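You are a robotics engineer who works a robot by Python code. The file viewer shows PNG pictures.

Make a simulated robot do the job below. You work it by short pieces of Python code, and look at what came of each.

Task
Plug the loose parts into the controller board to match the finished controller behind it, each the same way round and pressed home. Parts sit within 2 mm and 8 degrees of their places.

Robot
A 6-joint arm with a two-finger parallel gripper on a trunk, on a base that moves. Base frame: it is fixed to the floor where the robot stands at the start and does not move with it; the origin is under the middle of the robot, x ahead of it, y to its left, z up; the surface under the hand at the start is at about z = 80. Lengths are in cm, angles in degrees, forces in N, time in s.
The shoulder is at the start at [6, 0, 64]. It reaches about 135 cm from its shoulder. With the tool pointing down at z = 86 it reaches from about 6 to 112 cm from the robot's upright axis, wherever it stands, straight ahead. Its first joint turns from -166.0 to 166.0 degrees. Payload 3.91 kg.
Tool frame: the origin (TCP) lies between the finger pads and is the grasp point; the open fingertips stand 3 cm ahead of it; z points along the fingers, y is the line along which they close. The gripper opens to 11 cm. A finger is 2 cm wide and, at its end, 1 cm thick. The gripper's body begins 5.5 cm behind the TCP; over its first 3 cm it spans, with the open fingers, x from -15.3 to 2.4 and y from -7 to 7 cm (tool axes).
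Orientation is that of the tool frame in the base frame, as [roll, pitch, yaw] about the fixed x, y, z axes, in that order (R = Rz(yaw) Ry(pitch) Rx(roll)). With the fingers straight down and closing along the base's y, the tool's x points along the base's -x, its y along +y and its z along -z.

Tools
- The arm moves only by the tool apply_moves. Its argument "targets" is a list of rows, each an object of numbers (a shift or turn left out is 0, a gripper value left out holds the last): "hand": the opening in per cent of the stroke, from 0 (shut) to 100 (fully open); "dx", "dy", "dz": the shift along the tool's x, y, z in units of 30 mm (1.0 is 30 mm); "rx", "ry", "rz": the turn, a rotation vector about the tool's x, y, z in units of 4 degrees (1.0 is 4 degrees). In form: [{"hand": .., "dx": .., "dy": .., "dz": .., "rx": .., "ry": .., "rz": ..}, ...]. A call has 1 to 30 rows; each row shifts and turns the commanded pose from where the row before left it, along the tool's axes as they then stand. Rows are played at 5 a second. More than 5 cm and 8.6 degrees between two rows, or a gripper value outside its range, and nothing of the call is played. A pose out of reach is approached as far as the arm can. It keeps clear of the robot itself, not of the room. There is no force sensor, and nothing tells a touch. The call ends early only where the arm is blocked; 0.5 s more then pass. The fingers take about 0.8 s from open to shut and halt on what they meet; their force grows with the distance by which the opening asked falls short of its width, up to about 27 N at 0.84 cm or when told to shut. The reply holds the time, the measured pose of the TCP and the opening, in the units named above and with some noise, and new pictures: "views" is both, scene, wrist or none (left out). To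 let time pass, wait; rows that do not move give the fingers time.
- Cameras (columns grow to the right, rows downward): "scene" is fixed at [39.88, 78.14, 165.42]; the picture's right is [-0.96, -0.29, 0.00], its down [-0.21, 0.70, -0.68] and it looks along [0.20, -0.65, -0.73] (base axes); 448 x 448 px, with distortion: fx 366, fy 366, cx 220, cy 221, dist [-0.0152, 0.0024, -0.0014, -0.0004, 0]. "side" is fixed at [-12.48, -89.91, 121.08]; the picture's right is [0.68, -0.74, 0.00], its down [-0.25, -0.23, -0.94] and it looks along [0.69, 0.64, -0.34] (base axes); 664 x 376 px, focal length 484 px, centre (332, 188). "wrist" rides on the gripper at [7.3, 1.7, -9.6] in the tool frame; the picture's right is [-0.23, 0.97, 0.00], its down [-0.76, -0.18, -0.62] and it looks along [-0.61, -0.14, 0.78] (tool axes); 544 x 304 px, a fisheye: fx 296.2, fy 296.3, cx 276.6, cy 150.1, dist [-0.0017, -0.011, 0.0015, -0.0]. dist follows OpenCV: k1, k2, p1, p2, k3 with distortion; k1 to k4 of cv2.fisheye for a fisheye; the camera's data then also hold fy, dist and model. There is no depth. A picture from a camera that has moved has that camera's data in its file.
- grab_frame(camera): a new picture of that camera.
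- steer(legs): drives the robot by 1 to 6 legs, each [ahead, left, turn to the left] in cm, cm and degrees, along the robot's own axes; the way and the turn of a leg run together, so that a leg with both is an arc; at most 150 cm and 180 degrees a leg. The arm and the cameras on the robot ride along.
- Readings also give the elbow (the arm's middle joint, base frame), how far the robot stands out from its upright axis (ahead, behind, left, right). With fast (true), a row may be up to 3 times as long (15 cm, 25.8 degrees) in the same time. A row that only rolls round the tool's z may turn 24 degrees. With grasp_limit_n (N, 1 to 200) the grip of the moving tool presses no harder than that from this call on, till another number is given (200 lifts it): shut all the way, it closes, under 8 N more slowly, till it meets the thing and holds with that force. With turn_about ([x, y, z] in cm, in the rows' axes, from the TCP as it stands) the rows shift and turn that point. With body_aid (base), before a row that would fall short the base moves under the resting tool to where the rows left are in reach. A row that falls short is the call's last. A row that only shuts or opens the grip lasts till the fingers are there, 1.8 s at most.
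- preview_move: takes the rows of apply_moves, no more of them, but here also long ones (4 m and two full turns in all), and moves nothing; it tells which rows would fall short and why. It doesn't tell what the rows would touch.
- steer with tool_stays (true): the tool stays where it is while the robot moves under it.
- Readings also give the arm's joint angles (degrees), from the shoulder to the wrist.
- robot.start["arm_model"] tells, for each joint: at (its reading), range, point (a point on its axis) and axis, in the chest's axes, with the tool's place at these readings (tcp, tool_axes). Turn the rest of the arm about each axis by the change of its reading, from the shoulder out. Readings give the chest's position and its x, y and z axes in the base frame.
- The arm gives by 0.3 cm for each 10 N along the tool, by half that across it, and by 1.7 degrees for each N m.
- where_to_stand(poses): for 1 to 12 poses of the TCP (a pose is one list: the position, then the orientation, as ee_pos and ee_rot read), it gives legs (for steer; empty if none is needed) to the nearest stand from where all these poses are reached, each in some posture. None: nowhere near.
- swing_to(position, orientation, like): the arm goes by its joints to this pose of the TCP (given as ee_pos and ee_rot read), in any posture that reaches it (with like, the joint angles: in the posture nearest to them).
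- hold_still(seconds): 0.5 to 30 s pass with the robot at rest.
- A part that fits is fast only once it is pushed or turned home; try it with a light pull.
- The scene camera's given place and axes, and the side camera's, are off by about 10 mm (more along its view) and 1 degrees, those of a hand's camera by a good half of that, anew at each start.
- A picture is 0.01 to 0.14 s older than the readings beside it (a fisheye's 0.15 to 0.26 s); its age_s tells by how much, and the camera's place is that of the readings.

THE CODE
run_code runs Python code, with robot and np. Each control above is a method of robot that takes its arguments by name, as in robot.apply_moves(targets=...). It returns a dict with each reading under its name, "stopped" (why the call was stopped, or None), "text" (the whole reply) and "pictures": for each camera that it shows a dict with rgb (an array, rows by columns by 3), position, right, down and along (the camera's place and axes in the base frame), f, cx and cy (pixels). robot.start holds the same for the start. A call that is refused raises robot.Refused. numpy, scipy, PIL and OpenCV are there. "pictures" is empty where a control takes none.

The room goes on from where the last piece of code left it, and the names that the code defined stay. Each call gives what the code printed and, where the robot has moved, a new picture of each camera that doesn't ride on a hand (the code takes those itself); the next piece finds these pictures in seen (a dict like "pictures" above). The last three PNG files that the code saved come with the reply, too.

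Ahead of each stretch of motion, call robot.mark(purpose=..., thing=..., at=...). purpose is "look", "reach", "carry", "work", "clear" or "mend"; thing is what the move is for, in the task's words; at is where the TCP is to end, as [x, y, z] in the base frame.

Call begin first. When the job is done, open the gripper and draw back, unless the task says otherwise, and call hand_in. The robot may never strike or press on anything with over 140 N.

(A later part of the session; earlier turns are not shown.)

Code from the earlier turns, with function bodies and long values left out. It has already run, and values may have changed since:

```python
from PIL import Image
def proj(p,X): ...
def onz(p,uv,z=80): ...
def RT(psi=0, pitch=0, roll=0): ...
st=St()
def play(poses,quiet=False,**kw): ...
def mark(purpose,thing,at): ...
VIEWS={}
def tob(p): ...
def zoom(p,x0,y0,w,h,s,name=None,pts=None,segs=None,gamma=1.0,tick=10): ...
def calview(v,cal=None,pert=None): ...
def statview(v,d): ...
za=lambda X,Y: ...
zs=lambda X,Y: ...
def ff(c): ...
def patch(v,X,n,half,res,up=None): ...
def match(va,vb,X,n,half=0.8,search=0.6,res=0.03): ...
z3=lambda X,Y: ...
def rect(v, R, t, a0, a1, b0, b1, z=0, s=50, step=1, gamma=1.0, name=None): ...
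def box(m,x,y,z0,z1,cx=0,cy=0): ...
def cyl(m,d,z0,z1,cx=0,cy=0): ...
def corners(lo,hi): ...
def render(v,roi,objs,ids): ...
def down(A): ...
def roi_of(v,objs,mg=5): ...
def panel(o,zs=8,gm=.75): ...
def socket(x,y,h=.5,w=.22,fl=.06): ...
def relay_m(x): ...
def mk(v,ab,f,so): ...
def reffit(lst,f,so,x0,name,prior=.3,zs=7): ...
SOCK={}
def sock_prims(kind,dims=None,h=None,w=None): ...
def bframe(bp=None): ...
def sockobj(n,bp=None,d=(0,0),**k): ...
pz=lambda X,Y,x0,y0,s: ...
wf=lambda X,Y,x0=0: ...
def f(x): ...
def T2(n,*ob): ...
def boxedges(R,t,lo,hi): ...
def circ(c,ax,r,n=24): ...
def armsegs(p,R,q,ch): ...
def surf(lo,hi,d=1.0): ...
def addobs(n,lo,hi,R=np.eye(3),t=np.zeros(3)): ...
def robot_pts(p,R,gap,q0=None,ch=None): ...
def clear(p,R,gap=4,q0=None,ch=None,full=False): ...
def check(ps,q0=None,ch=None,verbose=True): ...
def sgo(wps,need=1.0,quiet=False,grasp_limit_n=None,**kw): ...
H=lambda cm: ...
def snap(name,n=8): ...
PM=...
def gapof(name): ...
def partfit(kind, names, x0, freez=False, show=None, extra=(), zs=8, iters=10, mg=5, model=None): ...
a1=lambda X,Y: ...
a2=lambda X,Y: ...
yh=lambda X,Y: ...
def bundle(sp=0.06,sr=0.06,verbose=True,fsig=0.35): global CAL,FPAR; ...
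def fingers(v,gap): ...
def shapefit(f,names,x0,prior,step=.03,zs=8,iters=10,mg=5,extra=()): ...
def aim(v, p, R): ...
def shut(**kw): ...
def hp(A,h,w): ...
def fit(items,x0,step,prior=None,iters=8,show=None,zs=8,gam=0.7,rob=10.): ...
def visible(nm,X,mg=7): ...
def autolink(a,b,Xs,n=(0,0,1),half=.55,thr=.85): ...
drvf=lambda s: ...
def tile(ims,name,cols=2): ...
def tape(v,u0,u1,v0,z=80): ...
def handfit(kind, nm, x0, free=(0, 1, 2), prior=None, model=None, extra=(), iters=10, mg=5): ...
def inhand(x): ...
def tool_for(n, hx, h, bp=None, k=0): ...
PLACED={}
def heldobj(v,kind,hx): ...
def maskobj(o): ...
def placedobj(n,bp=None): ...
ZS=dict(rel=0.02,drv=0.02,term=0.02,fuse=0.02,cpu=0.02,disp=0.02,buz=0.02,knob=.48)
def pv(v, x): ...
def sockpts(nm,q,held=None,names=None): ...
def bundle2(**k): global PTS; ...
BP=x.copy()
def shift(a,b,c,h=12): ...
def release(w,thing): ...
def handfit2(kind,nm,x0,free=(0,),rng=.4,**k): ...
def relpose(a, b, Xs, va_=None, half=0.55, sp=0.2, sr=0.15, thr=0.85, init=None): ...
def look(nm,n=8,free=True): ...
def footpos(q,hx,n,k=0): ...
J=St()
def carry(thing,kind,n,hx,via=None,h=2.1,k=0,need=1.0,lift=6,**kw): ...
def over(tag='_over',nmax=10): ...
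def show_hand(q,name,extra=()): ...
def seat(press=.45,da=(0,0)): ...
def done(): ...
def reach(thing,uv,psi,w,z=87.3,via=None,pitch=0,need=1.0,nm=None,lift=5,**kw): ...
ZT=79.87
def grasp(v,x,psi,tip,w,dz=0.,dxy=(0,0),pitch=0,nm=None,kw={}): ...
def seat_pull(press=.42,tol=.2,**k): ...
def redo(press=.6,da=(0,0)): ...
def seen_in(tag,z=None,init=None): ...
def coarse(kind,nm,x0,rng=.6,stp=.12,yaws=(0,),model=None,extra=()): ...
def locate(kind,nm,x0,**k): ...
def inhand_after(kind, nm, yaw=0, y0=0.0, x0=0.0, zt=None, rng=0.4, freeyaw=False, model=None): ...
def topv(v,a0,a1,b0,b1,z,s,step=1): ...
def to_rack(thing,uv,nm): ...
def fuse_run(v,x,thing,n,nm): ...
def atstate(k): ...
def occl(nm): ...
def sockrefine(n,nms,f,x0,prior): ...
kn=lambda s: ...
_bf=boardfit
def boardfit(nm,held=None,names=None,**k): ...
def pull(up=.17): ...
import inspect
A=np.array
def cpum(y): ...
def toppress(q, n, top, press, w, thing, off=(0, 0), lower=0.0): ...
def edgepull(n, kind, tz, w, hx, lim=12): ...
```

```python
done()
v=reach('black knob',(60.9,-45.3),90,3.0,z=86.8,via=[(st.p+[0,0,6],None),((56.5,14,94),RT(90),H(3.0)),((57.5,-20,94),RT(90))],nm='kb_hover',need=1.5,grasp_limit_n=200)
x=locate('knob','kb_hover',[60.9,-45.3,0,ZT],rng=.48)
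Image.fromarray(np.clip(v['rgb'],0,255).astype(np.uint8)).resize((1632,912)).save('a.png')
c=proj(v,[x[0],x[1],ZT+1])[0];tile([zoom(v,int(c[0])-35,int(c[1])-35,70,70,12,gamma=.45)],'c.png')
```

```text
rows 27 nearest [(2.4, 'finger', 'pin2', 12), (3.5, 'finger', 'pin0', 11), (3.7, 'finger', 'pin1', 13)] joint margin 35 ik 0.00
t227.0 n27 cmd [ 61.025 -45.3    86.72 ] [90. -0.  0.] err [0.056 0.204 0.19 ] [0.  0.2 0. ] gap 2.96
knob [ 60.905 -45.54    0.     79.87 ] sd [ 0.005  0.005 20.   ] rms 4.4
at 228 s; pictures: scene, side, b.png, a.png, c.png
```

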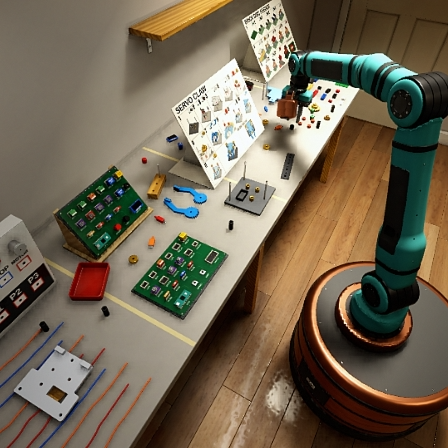

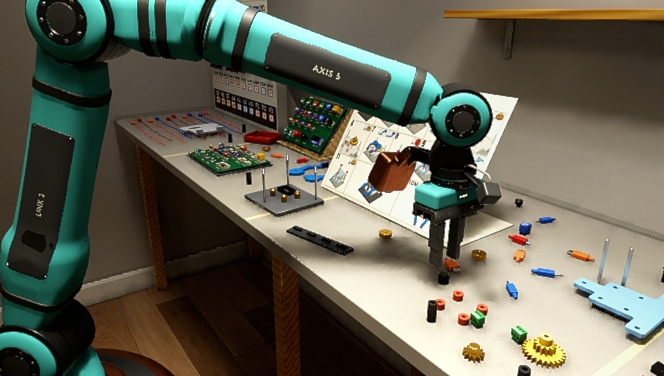

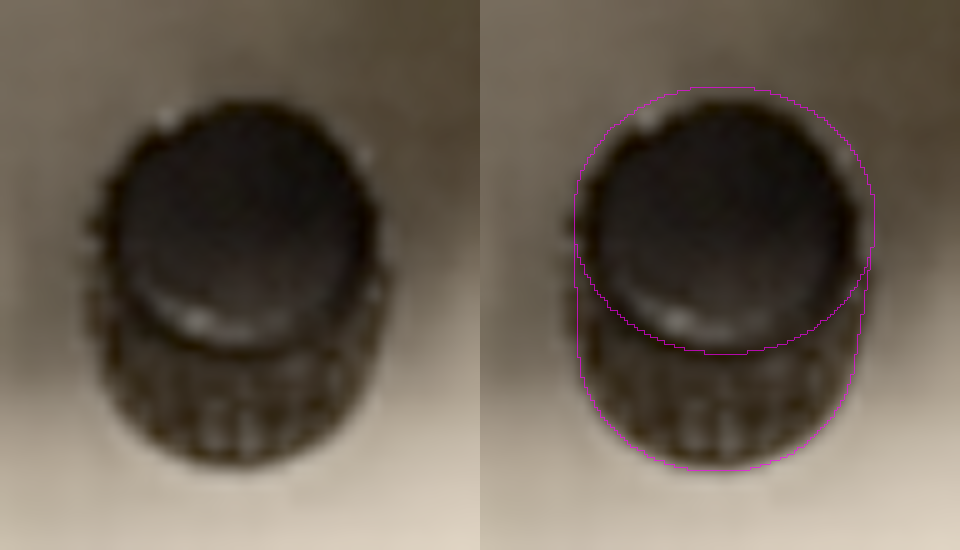

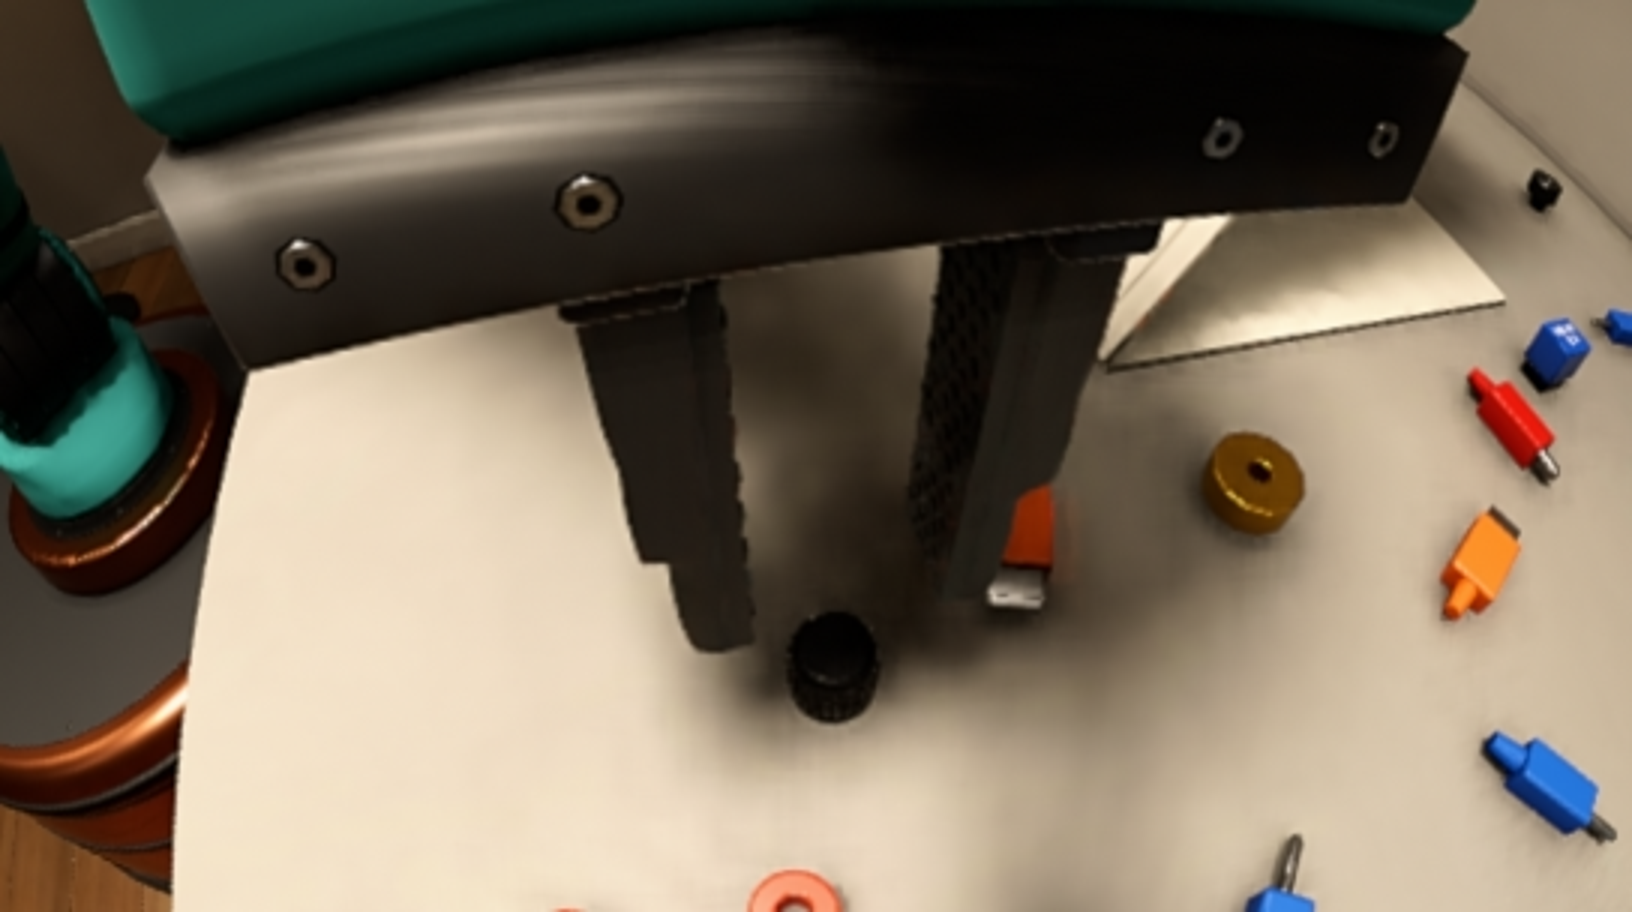

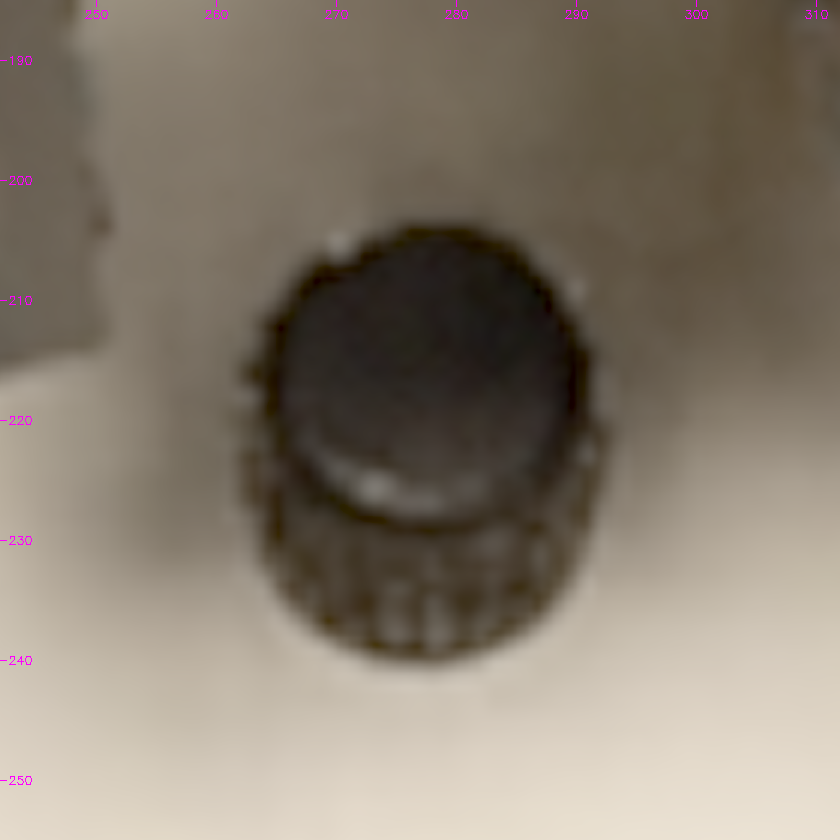

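```python
def knobm(y): return [('c','body',A([-y[0],-y[0],0]),A([y[0],y[0],y[1]])),('c','cap',A([-y[2],-y[2],y[1]]),A([y[2],y[2],y[3]]))]
y,P_=shapefit(knobm,['kb_hover'],np.r_[x[:3],.88,1.3,.77,1.7],[.1,.2,.1,.1],zs=10)
tile(P_,'b.png')
PM['knob']=knobm(y[3:])
x=np.r_[y[:2],0,ZT]
v=grasp(v,x,90,.6,2.6,nm='kb_grip')
hx=inhand_after('knob','kb_grip',yaw=-90,rng=.3)
```

```text
[ 60.899 -45.522   0.      0.852   1.396   0.78    1.645] sd [ 0.005  0.01  20.     0.008  0.058  0.01   0.03 ] rms 3.8
t229.8 n1 cmd [ 61.008 -45.586  83.4  ] [89.881 -0.017  0.177] err [-0.114  0.071  0.22 ] [ 0.017 -0.023  0.219] gap 1.69
in hand [  0.052   0.    -90.      3.627  -0.017] slide [0.052] tips over foot 0.63 rms 3.9 gap 1.69
at 230 s; pictures: scene, side, b.png, c.png
```

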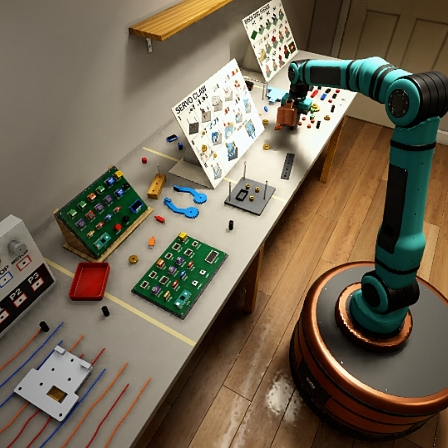

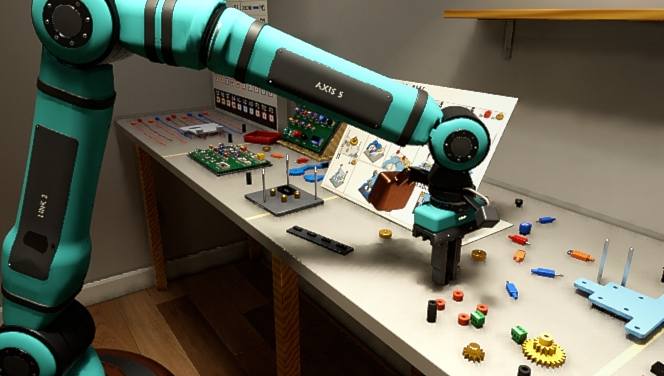

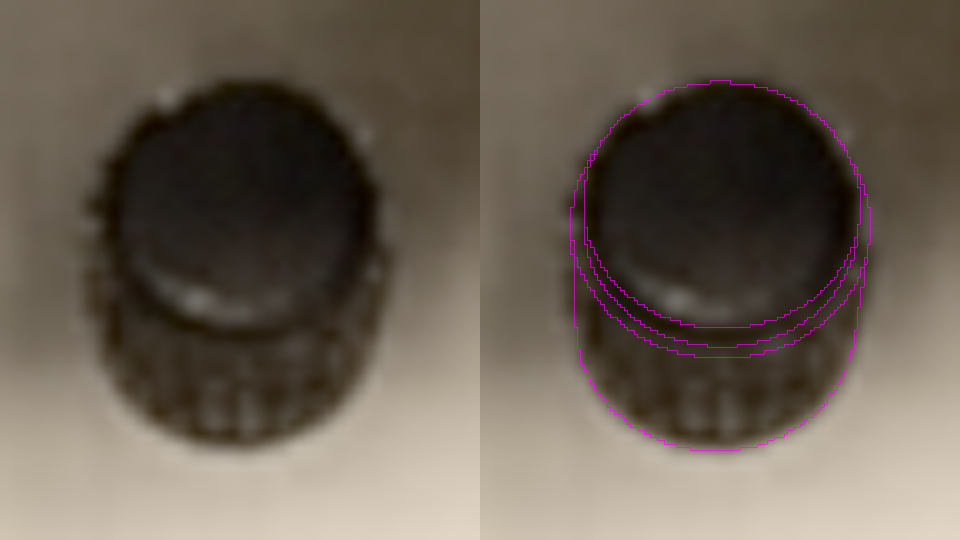

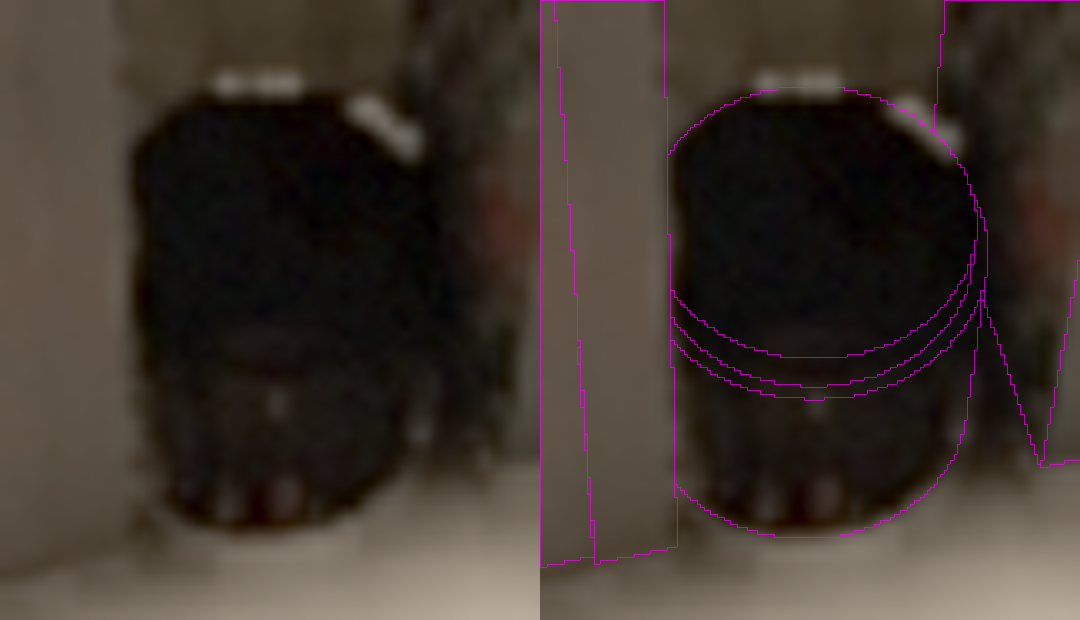

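```python
q=carry('black knob','knob','grip',hx,via=[(st.p+[0,0,6],None),((57.5,-18,94.8),RT(90)),((56.5,10,94.8),RT(90))],h=2.9,need=1.5)
h2=handfit('knob',J.nm,J.hx,free=(0,1))
print(SP['knob'] if 'SP' in globals() else '')
```

```text
rows 25 nearest [(3.8, 'finger', 'pin2', 12), (5.3, 'finger', 'pin0', 14), (5.4, 'finger', 'pin1', 11)] joint margin 36 ik 0.00
t236.6 n25 cmd [55.244 35.76  87.693] [89.851 -0.017  0.   ] err [-0.262  0.167  0.087] [ 0.017 -0.     0.149] gap 1.69
board 10 [-0.04  -0.021  0.063 -0.098  0.198  0.089] sd [0.003 0.005 0.006 0.023 0.024 0.017] rms 7.4
gap 1.69 seen-cmd [-0.195  0.038  0.167]
foot vs socket (a,b,h) [-0.087  0.04   2.987] yaw,pitch,roll [0.302 0.271 0.033]
in hand [  0.043   0.016 -90.      3.627  -0.017] sd [0.007 0.009] rms 5.5
at 237 s; pictures: scene, side, b.png, a.png
```

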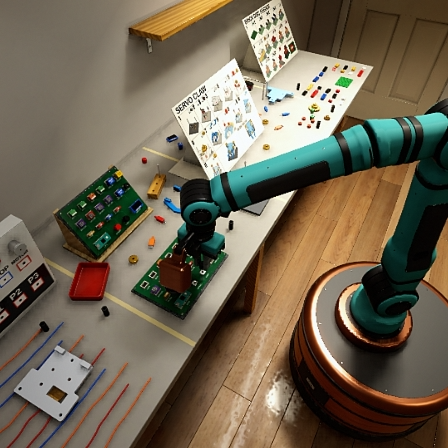

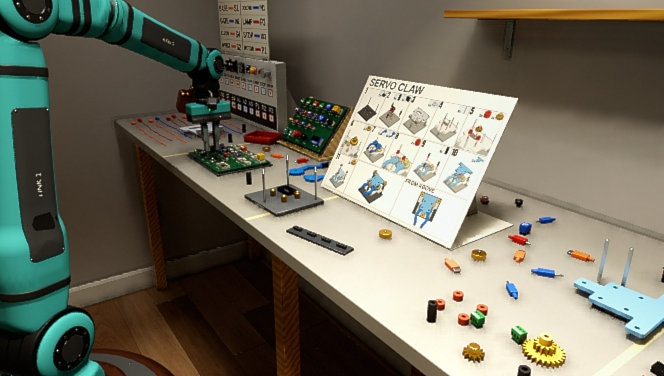

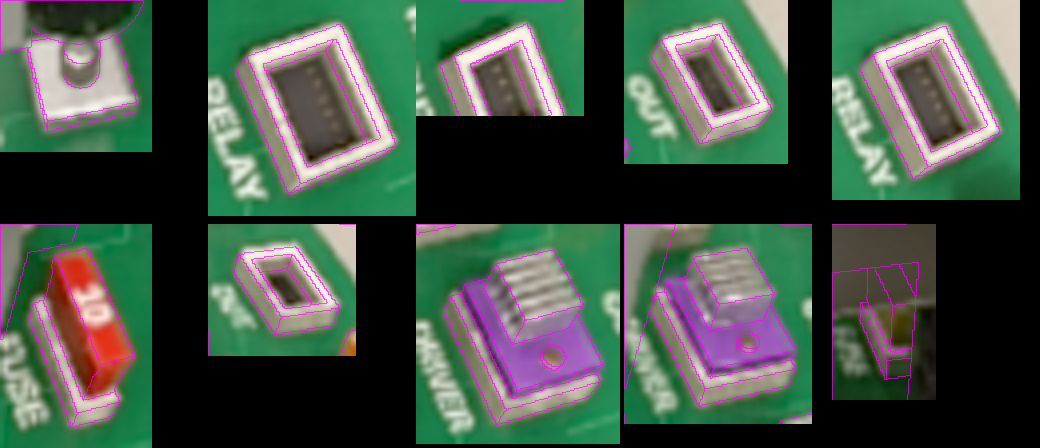

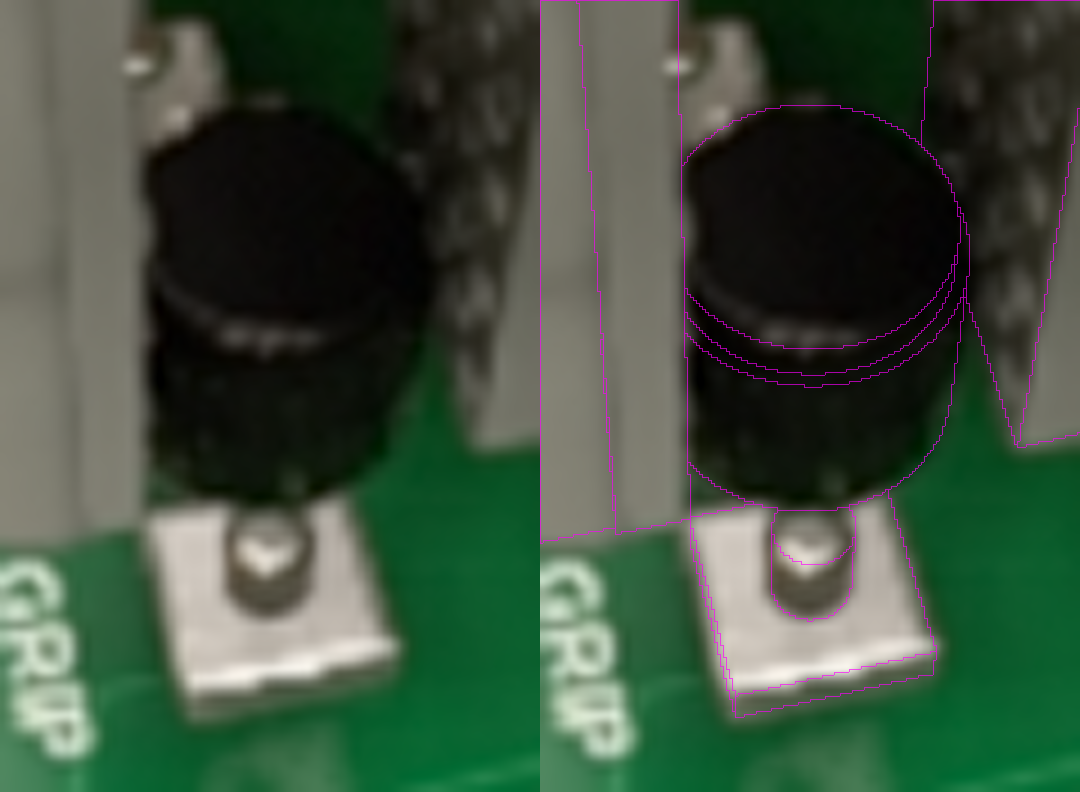

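```python
J.hx[0]=.047
seat_pull(.6,tol=.25)
```

```text
t239.5 n10 cmd [55.313 35.726 84.587] [89.549 -0.049  0.271] err [-0.261  0.062  0.893] [-0.051  0.071  0.051] gap 1.69
foot vs socket (a,b,h) [-0.03  -0.086  0.572] yaw,pitch,roll [-0.127  0.18   0.013]
give [-0.019 -0.087  0.692] by readings 0.72 rms 7.7 gap 1.69 tool over board 4.199
foot vs socket (a,b,h) [-0.035 -0.083  0.584] yaw,pitch,roll [-0.147  0.196  0.03 ]
give [-0.023 -0.085 -0.159] by readings -0.15 rms 7.7 gap 1.69 tool over board 4.210
rose by 0.011 picture shift [0. 0.]
at 242 s; pictures: scene, side, a.png, c.png
```

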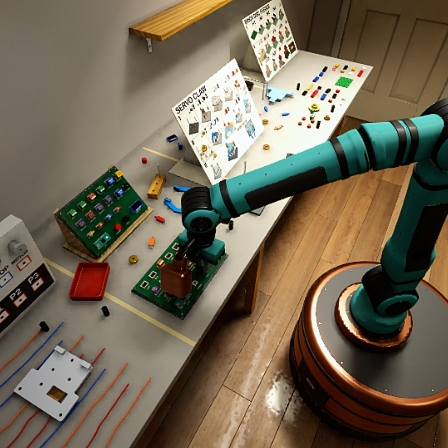

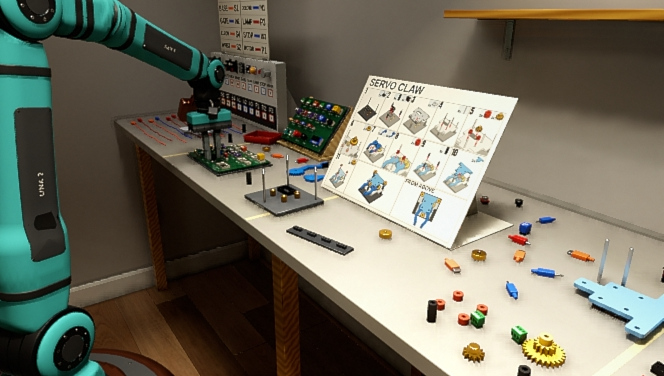

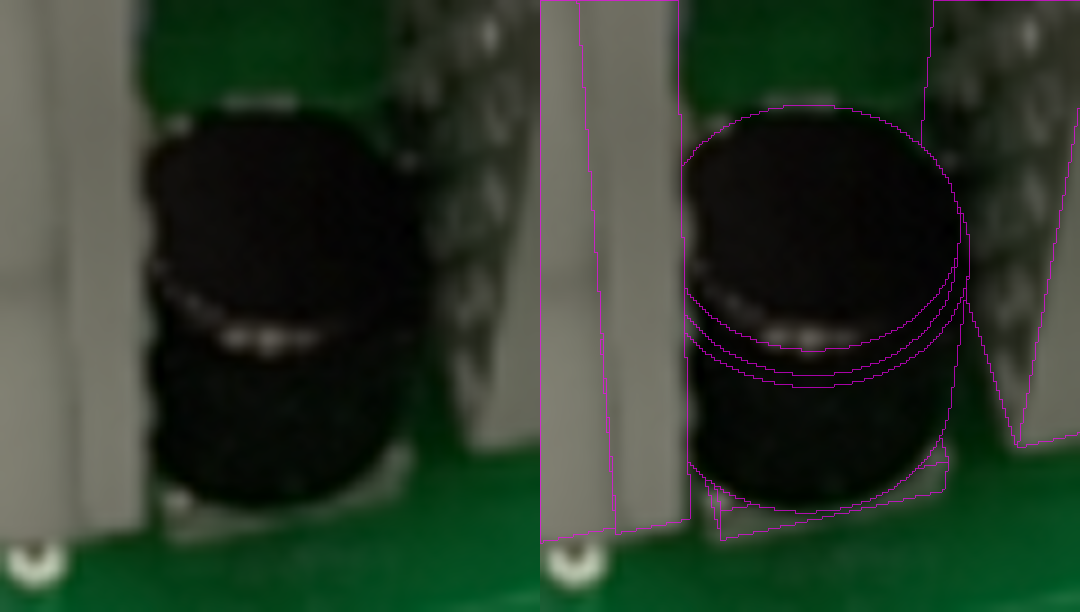

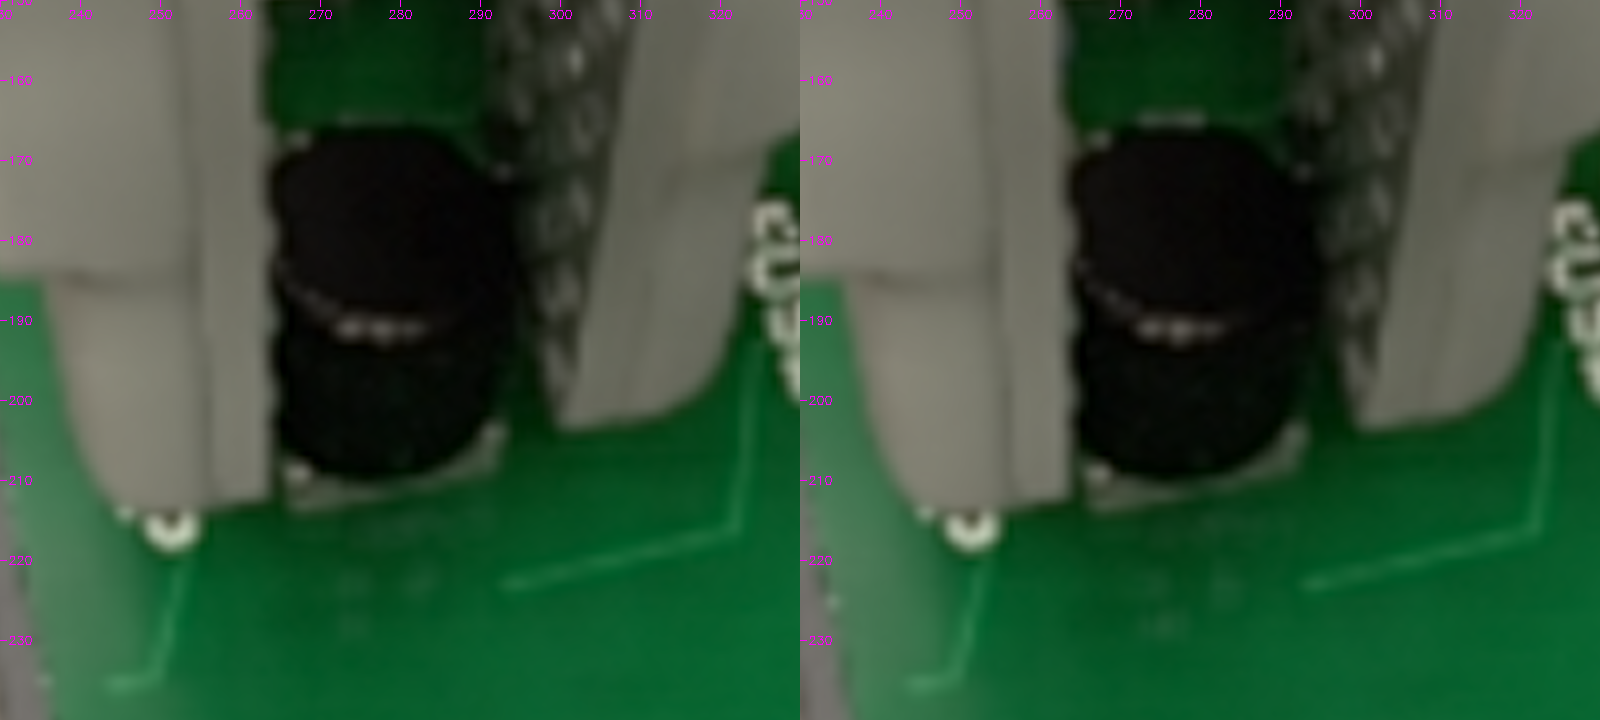

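```python
ZS['knob']=.56
done()
v=reach('green terminal',(56.15,-56.05),75,2.6,z=87.0,via=[(st.p+[0,0,6],None),((57,12,94),RT(87),H(2.6)),((57,-22,94),RT(80))],nm='g1_hover',need=1.5)
x=locate('term','g1_hover',[56.15,-56.05,-15,ZT],rng=.48,yaws=(-6,0,6))
Image.fromarray(np.clip(v['rgb'],0,255).astype(np.uint8)).resize((1632,912)).save('a.png')
tile([zoom(v,220,180,130,124,9,gamma=.6)],'c.png')
```

```text
rows 27 nearest [(2.5, 'finger', 'pin2', 10), (3.2, 'finger', 'pin9', 26), (3.5, 'finger', 'pin0', 8)] joint margin 36 ik 0.00
t248.9 n27 cmd [ 56.275 -56.05   86.92 ] [75. -0.  0.] err [-0.069  0.267  0.09 ] [-0.142  0.244  0.4  ] gap 2.52
term [ 55.954 -56.096 -13.168  79.87 ] sd [0.004 0.005 0.399] rms 5.6
at 249 s; pictures: scene, side, b.png, a.png, c.png
```

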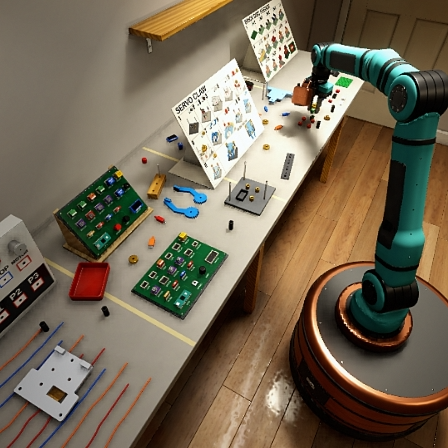

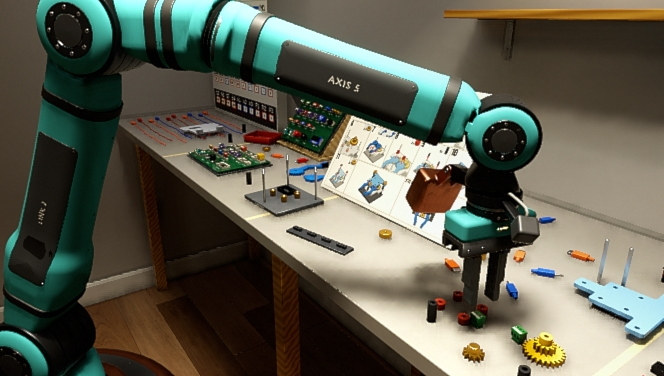

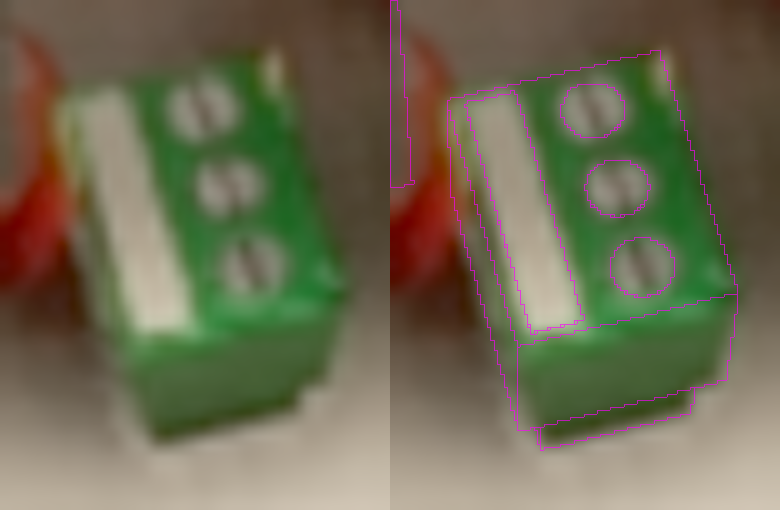

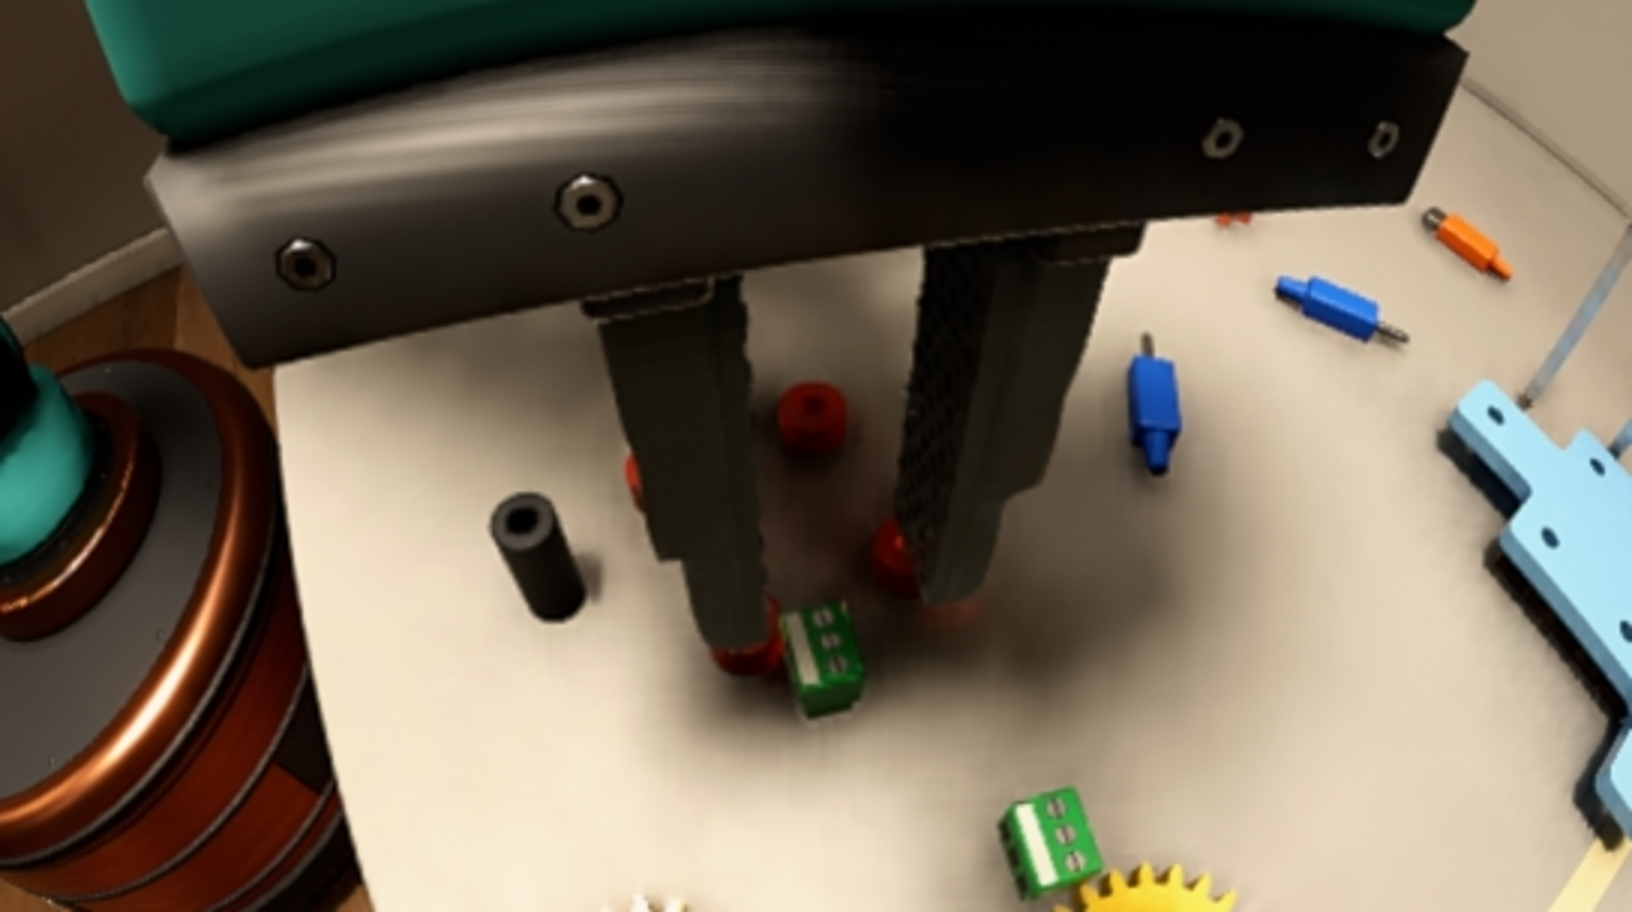

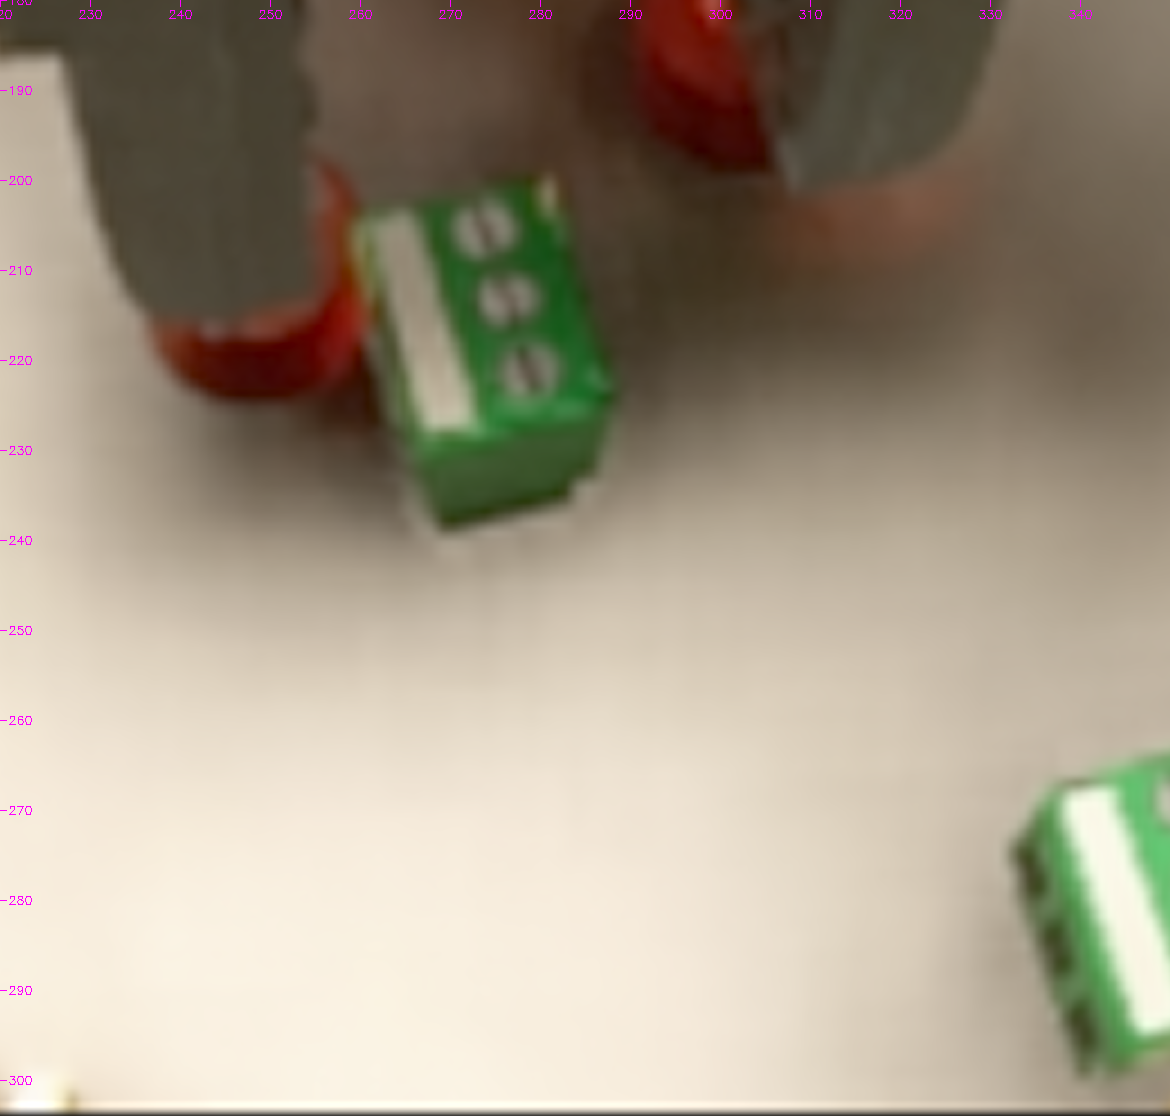

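```python
def spm(y): return [('c','body',A([-y[0],-y[0],0]),A([y[0],y[0],y[1]])),('c','hole',A([-y[2],-y[2],y[1]]),A([y[2],y[2],y[1]+.005]))]
c=onz(v,np.array([[812/3,418/3]]),ZT+.5)[0];print(c)
y,P1=shapefit(spm,['g1_hover'],[c[0],c[1],0,.78,1.0,.27],[.2,.3,.1],zs=10)
vc=calview(VIEWS['cpu_hover']);c=onz(vc,np.array([[1300/3,360/3]]),ZT+.5)[0];print(c)
y,P2=shapefit(spm,['cpu_hover'],[c[0],c[1],0,.78,1.0,.27],[.2,.3,.1],zs=10)
tile(P1+P2,'a.png')
x2=partfit('term',['g1_hover'],coarse('term','g1_hover',A([57.85,-61.4,-15,ZT]),rng=.48,yaws=(-8,0,8)),show='b.png')
```

```text
[ 59.036 -50.055  80.37 ]
[ 58.992 -50.114   0.015   0.783   1.079   0.295] sd [ 0.027  0.044 20.     0.016  0.063  0.032] rms 3.1
[ 55.105 -50.244  80.37 ]
[ 55.178 -50.105   0.      0.773   0.996   0.285] sd [ 0.005  0.01  20.     0.006  0.01   0.012] rms 4.9
term [ 57.674 -61.485 -14.88   79.87 ] sd [0.003 0.004 0.273] rms 5.5
at 249 s; pictures: a.png, b.png
```

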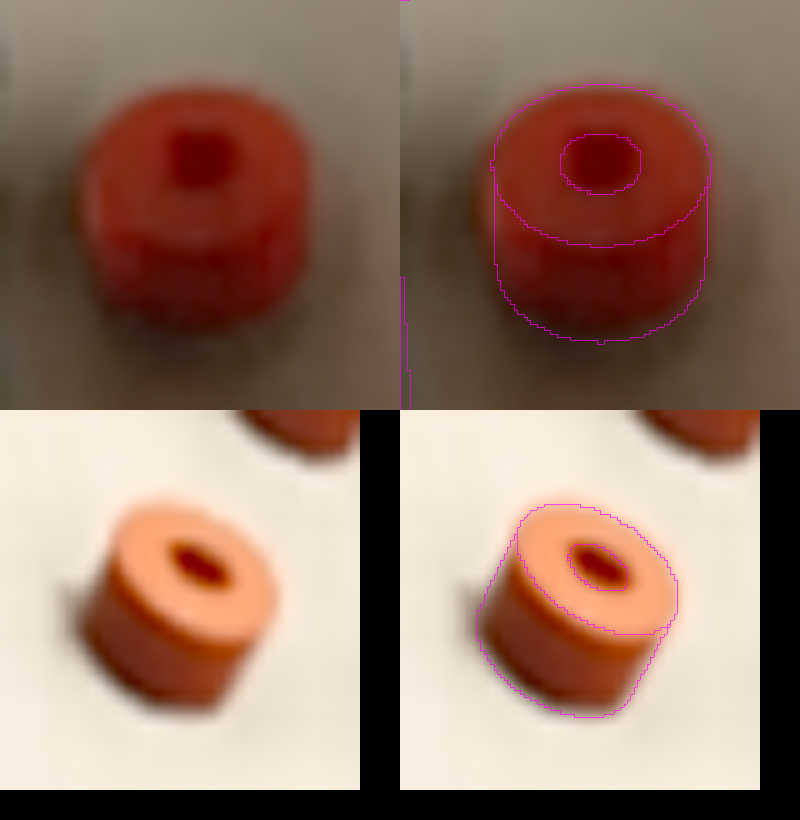

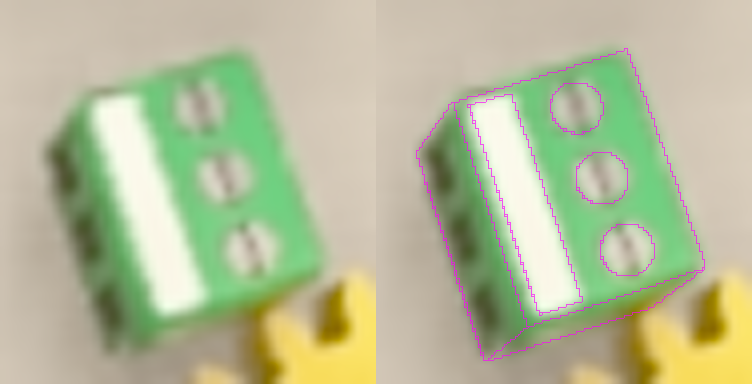

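```python
xg2=x2
v=grasp(v,x,x[2]+90,1.22,2.2,nm='g1_grip')
hx=inhand_after('term','g1_grip',yaw=-90,rng=.3)
```

```text
t251.5 n1 cmd [ 56.035 -56.125  83.99 ] [76.363  0.163  0.115] err [0.049 0.194 0.17 ] [ 0.137 -0.018  0.137] gap 1.19
in hand [ -0.074   0.    -90.      4.244   0.163] slide [-0.071] tips over foot 1.24 rms 4.6 gap 1.19
at 252 s; pictures: scene, side, c.png
```

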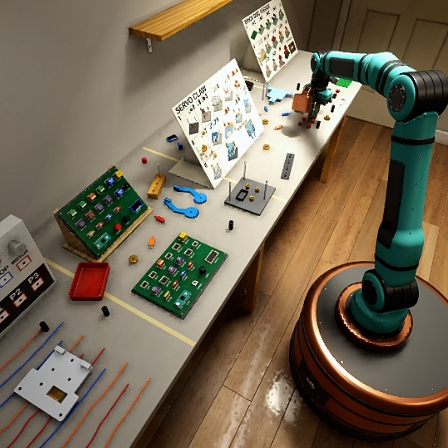

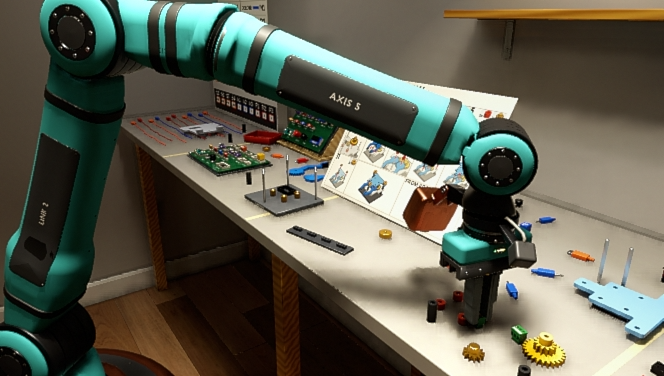

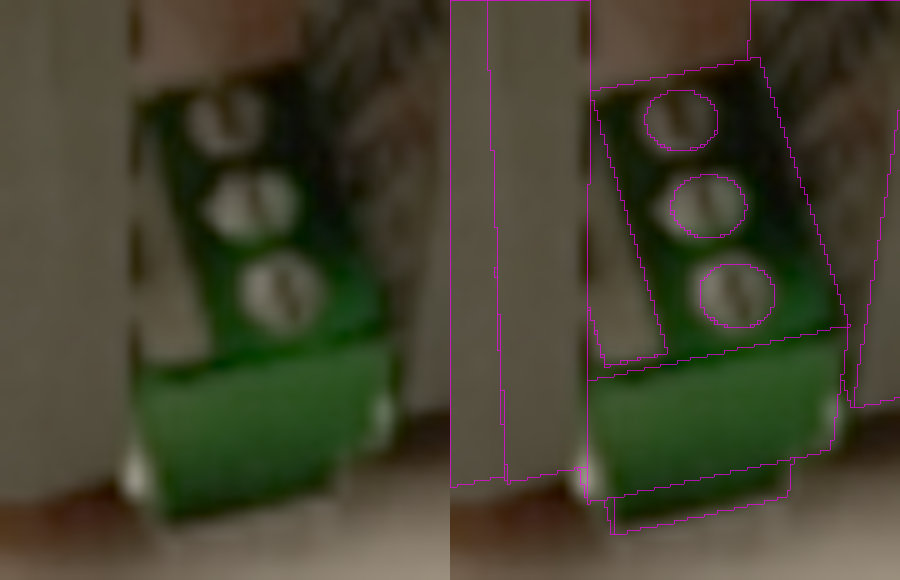

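```python
q=carry('green terminal','term','out2',hx,via=[(st.p+[0,0,7],None),((57,-22,95.4),RT(82)),((58,12,95.4),RT(88))],need=1.5)
h2=handfit('term',J.nm,J.hx,free=(0,1))
```

```text
rows 29 nearest [(3.8, 'finger', 'pin9', 0), (4.8, 'finger', 'pin0', 16), (4.8, 'finger', 'pin2', 15)] joint margin 37 ik 0.00
t258.9 n29 cmd [66.582 43.314 87.511] [89.851  0.163  0.   ] err [-0.308  0.237  0.099] [-0.263  0.2    0.249] gap 1.19
board 8 [-0.093  0.075  0.009  0.011 -0.101  0.048] sd [0.003 0.003 0.005 0.031 0.023 0.016] rms 7.3
gap 1.19 seen-cmd [-0.255  0.124  0.092]
foot vs socket (a,b,h) [-0.134  0.103  2.112] yaw,pitch,roll [ 0.4    0.064 -0.279]
in hand [ -0.089   0.01  -90.      4.244   0.163] sd [0.009 0.004] rms 6.6
at 259 s; pictures: scene, side, b.png, a.png
```

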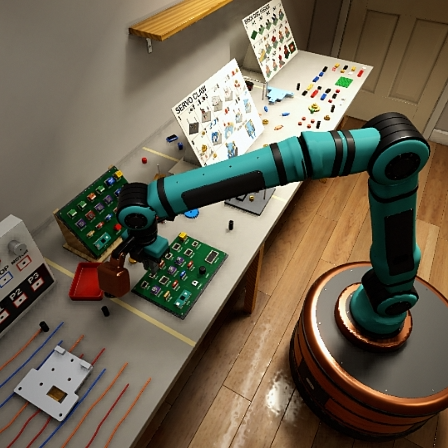

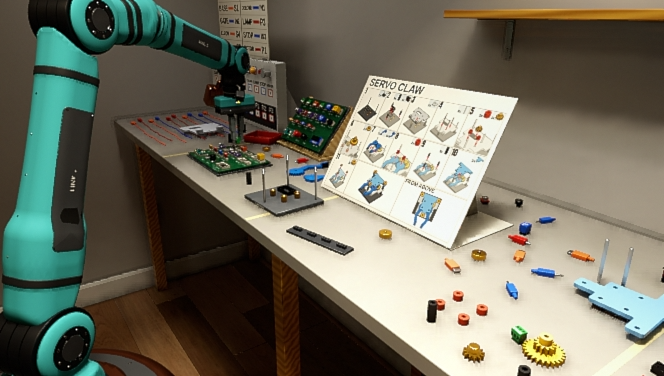

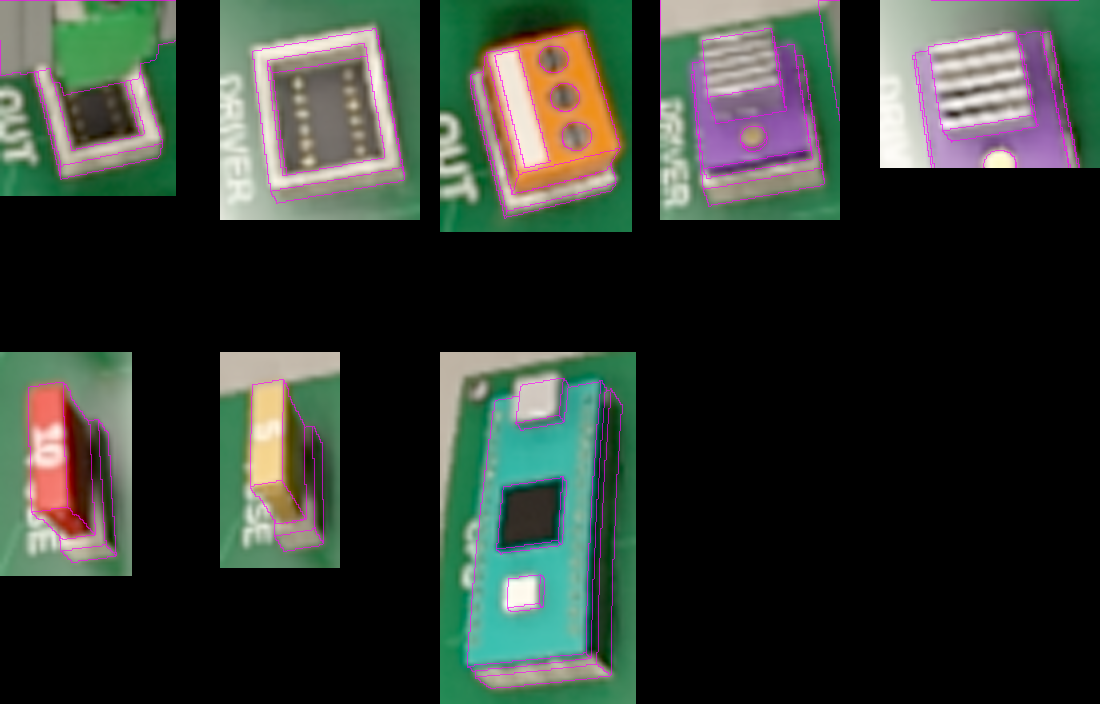

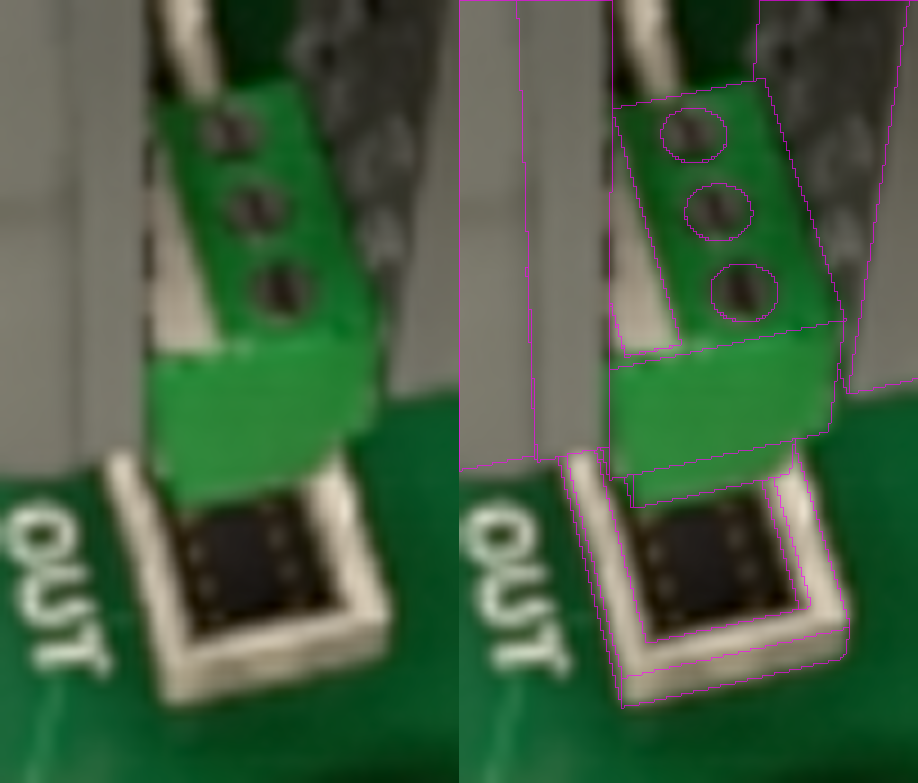

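```python
J.hx[0]=-.08
seat_pull(.5)
```

```text
t261.2 n8 cmd [66.712 43.196 84.93 ] [89.451  0.443  0.062] err [-0.401  0.035  0.5  ] [ 0.056 -0.138  0.147] gap 1.19
foot vs socket (a,b,h) [ 0.022 -0.017  0.027] yaw,pitch,roll [-0.187 -0.245  0.088]
give [ 0.004 -0.023  0.497] by readings 0.38 rms 6.9 gap 1.19 tool over board 4.271
foot vs socket (a,b,h) [ 0.025 -0.02   0.047] yaw,pitch,roll [-0.223 -0.292  0.096]
give [ 0.004 -0.027 -0.15 ] by readings -0.29 rms 7.0 gap 1.19 tool over board 4.292
rose by 0.020 picture shift [0.   0.12]
at 263 s; pictures: scene, side, a.png, c.png
```

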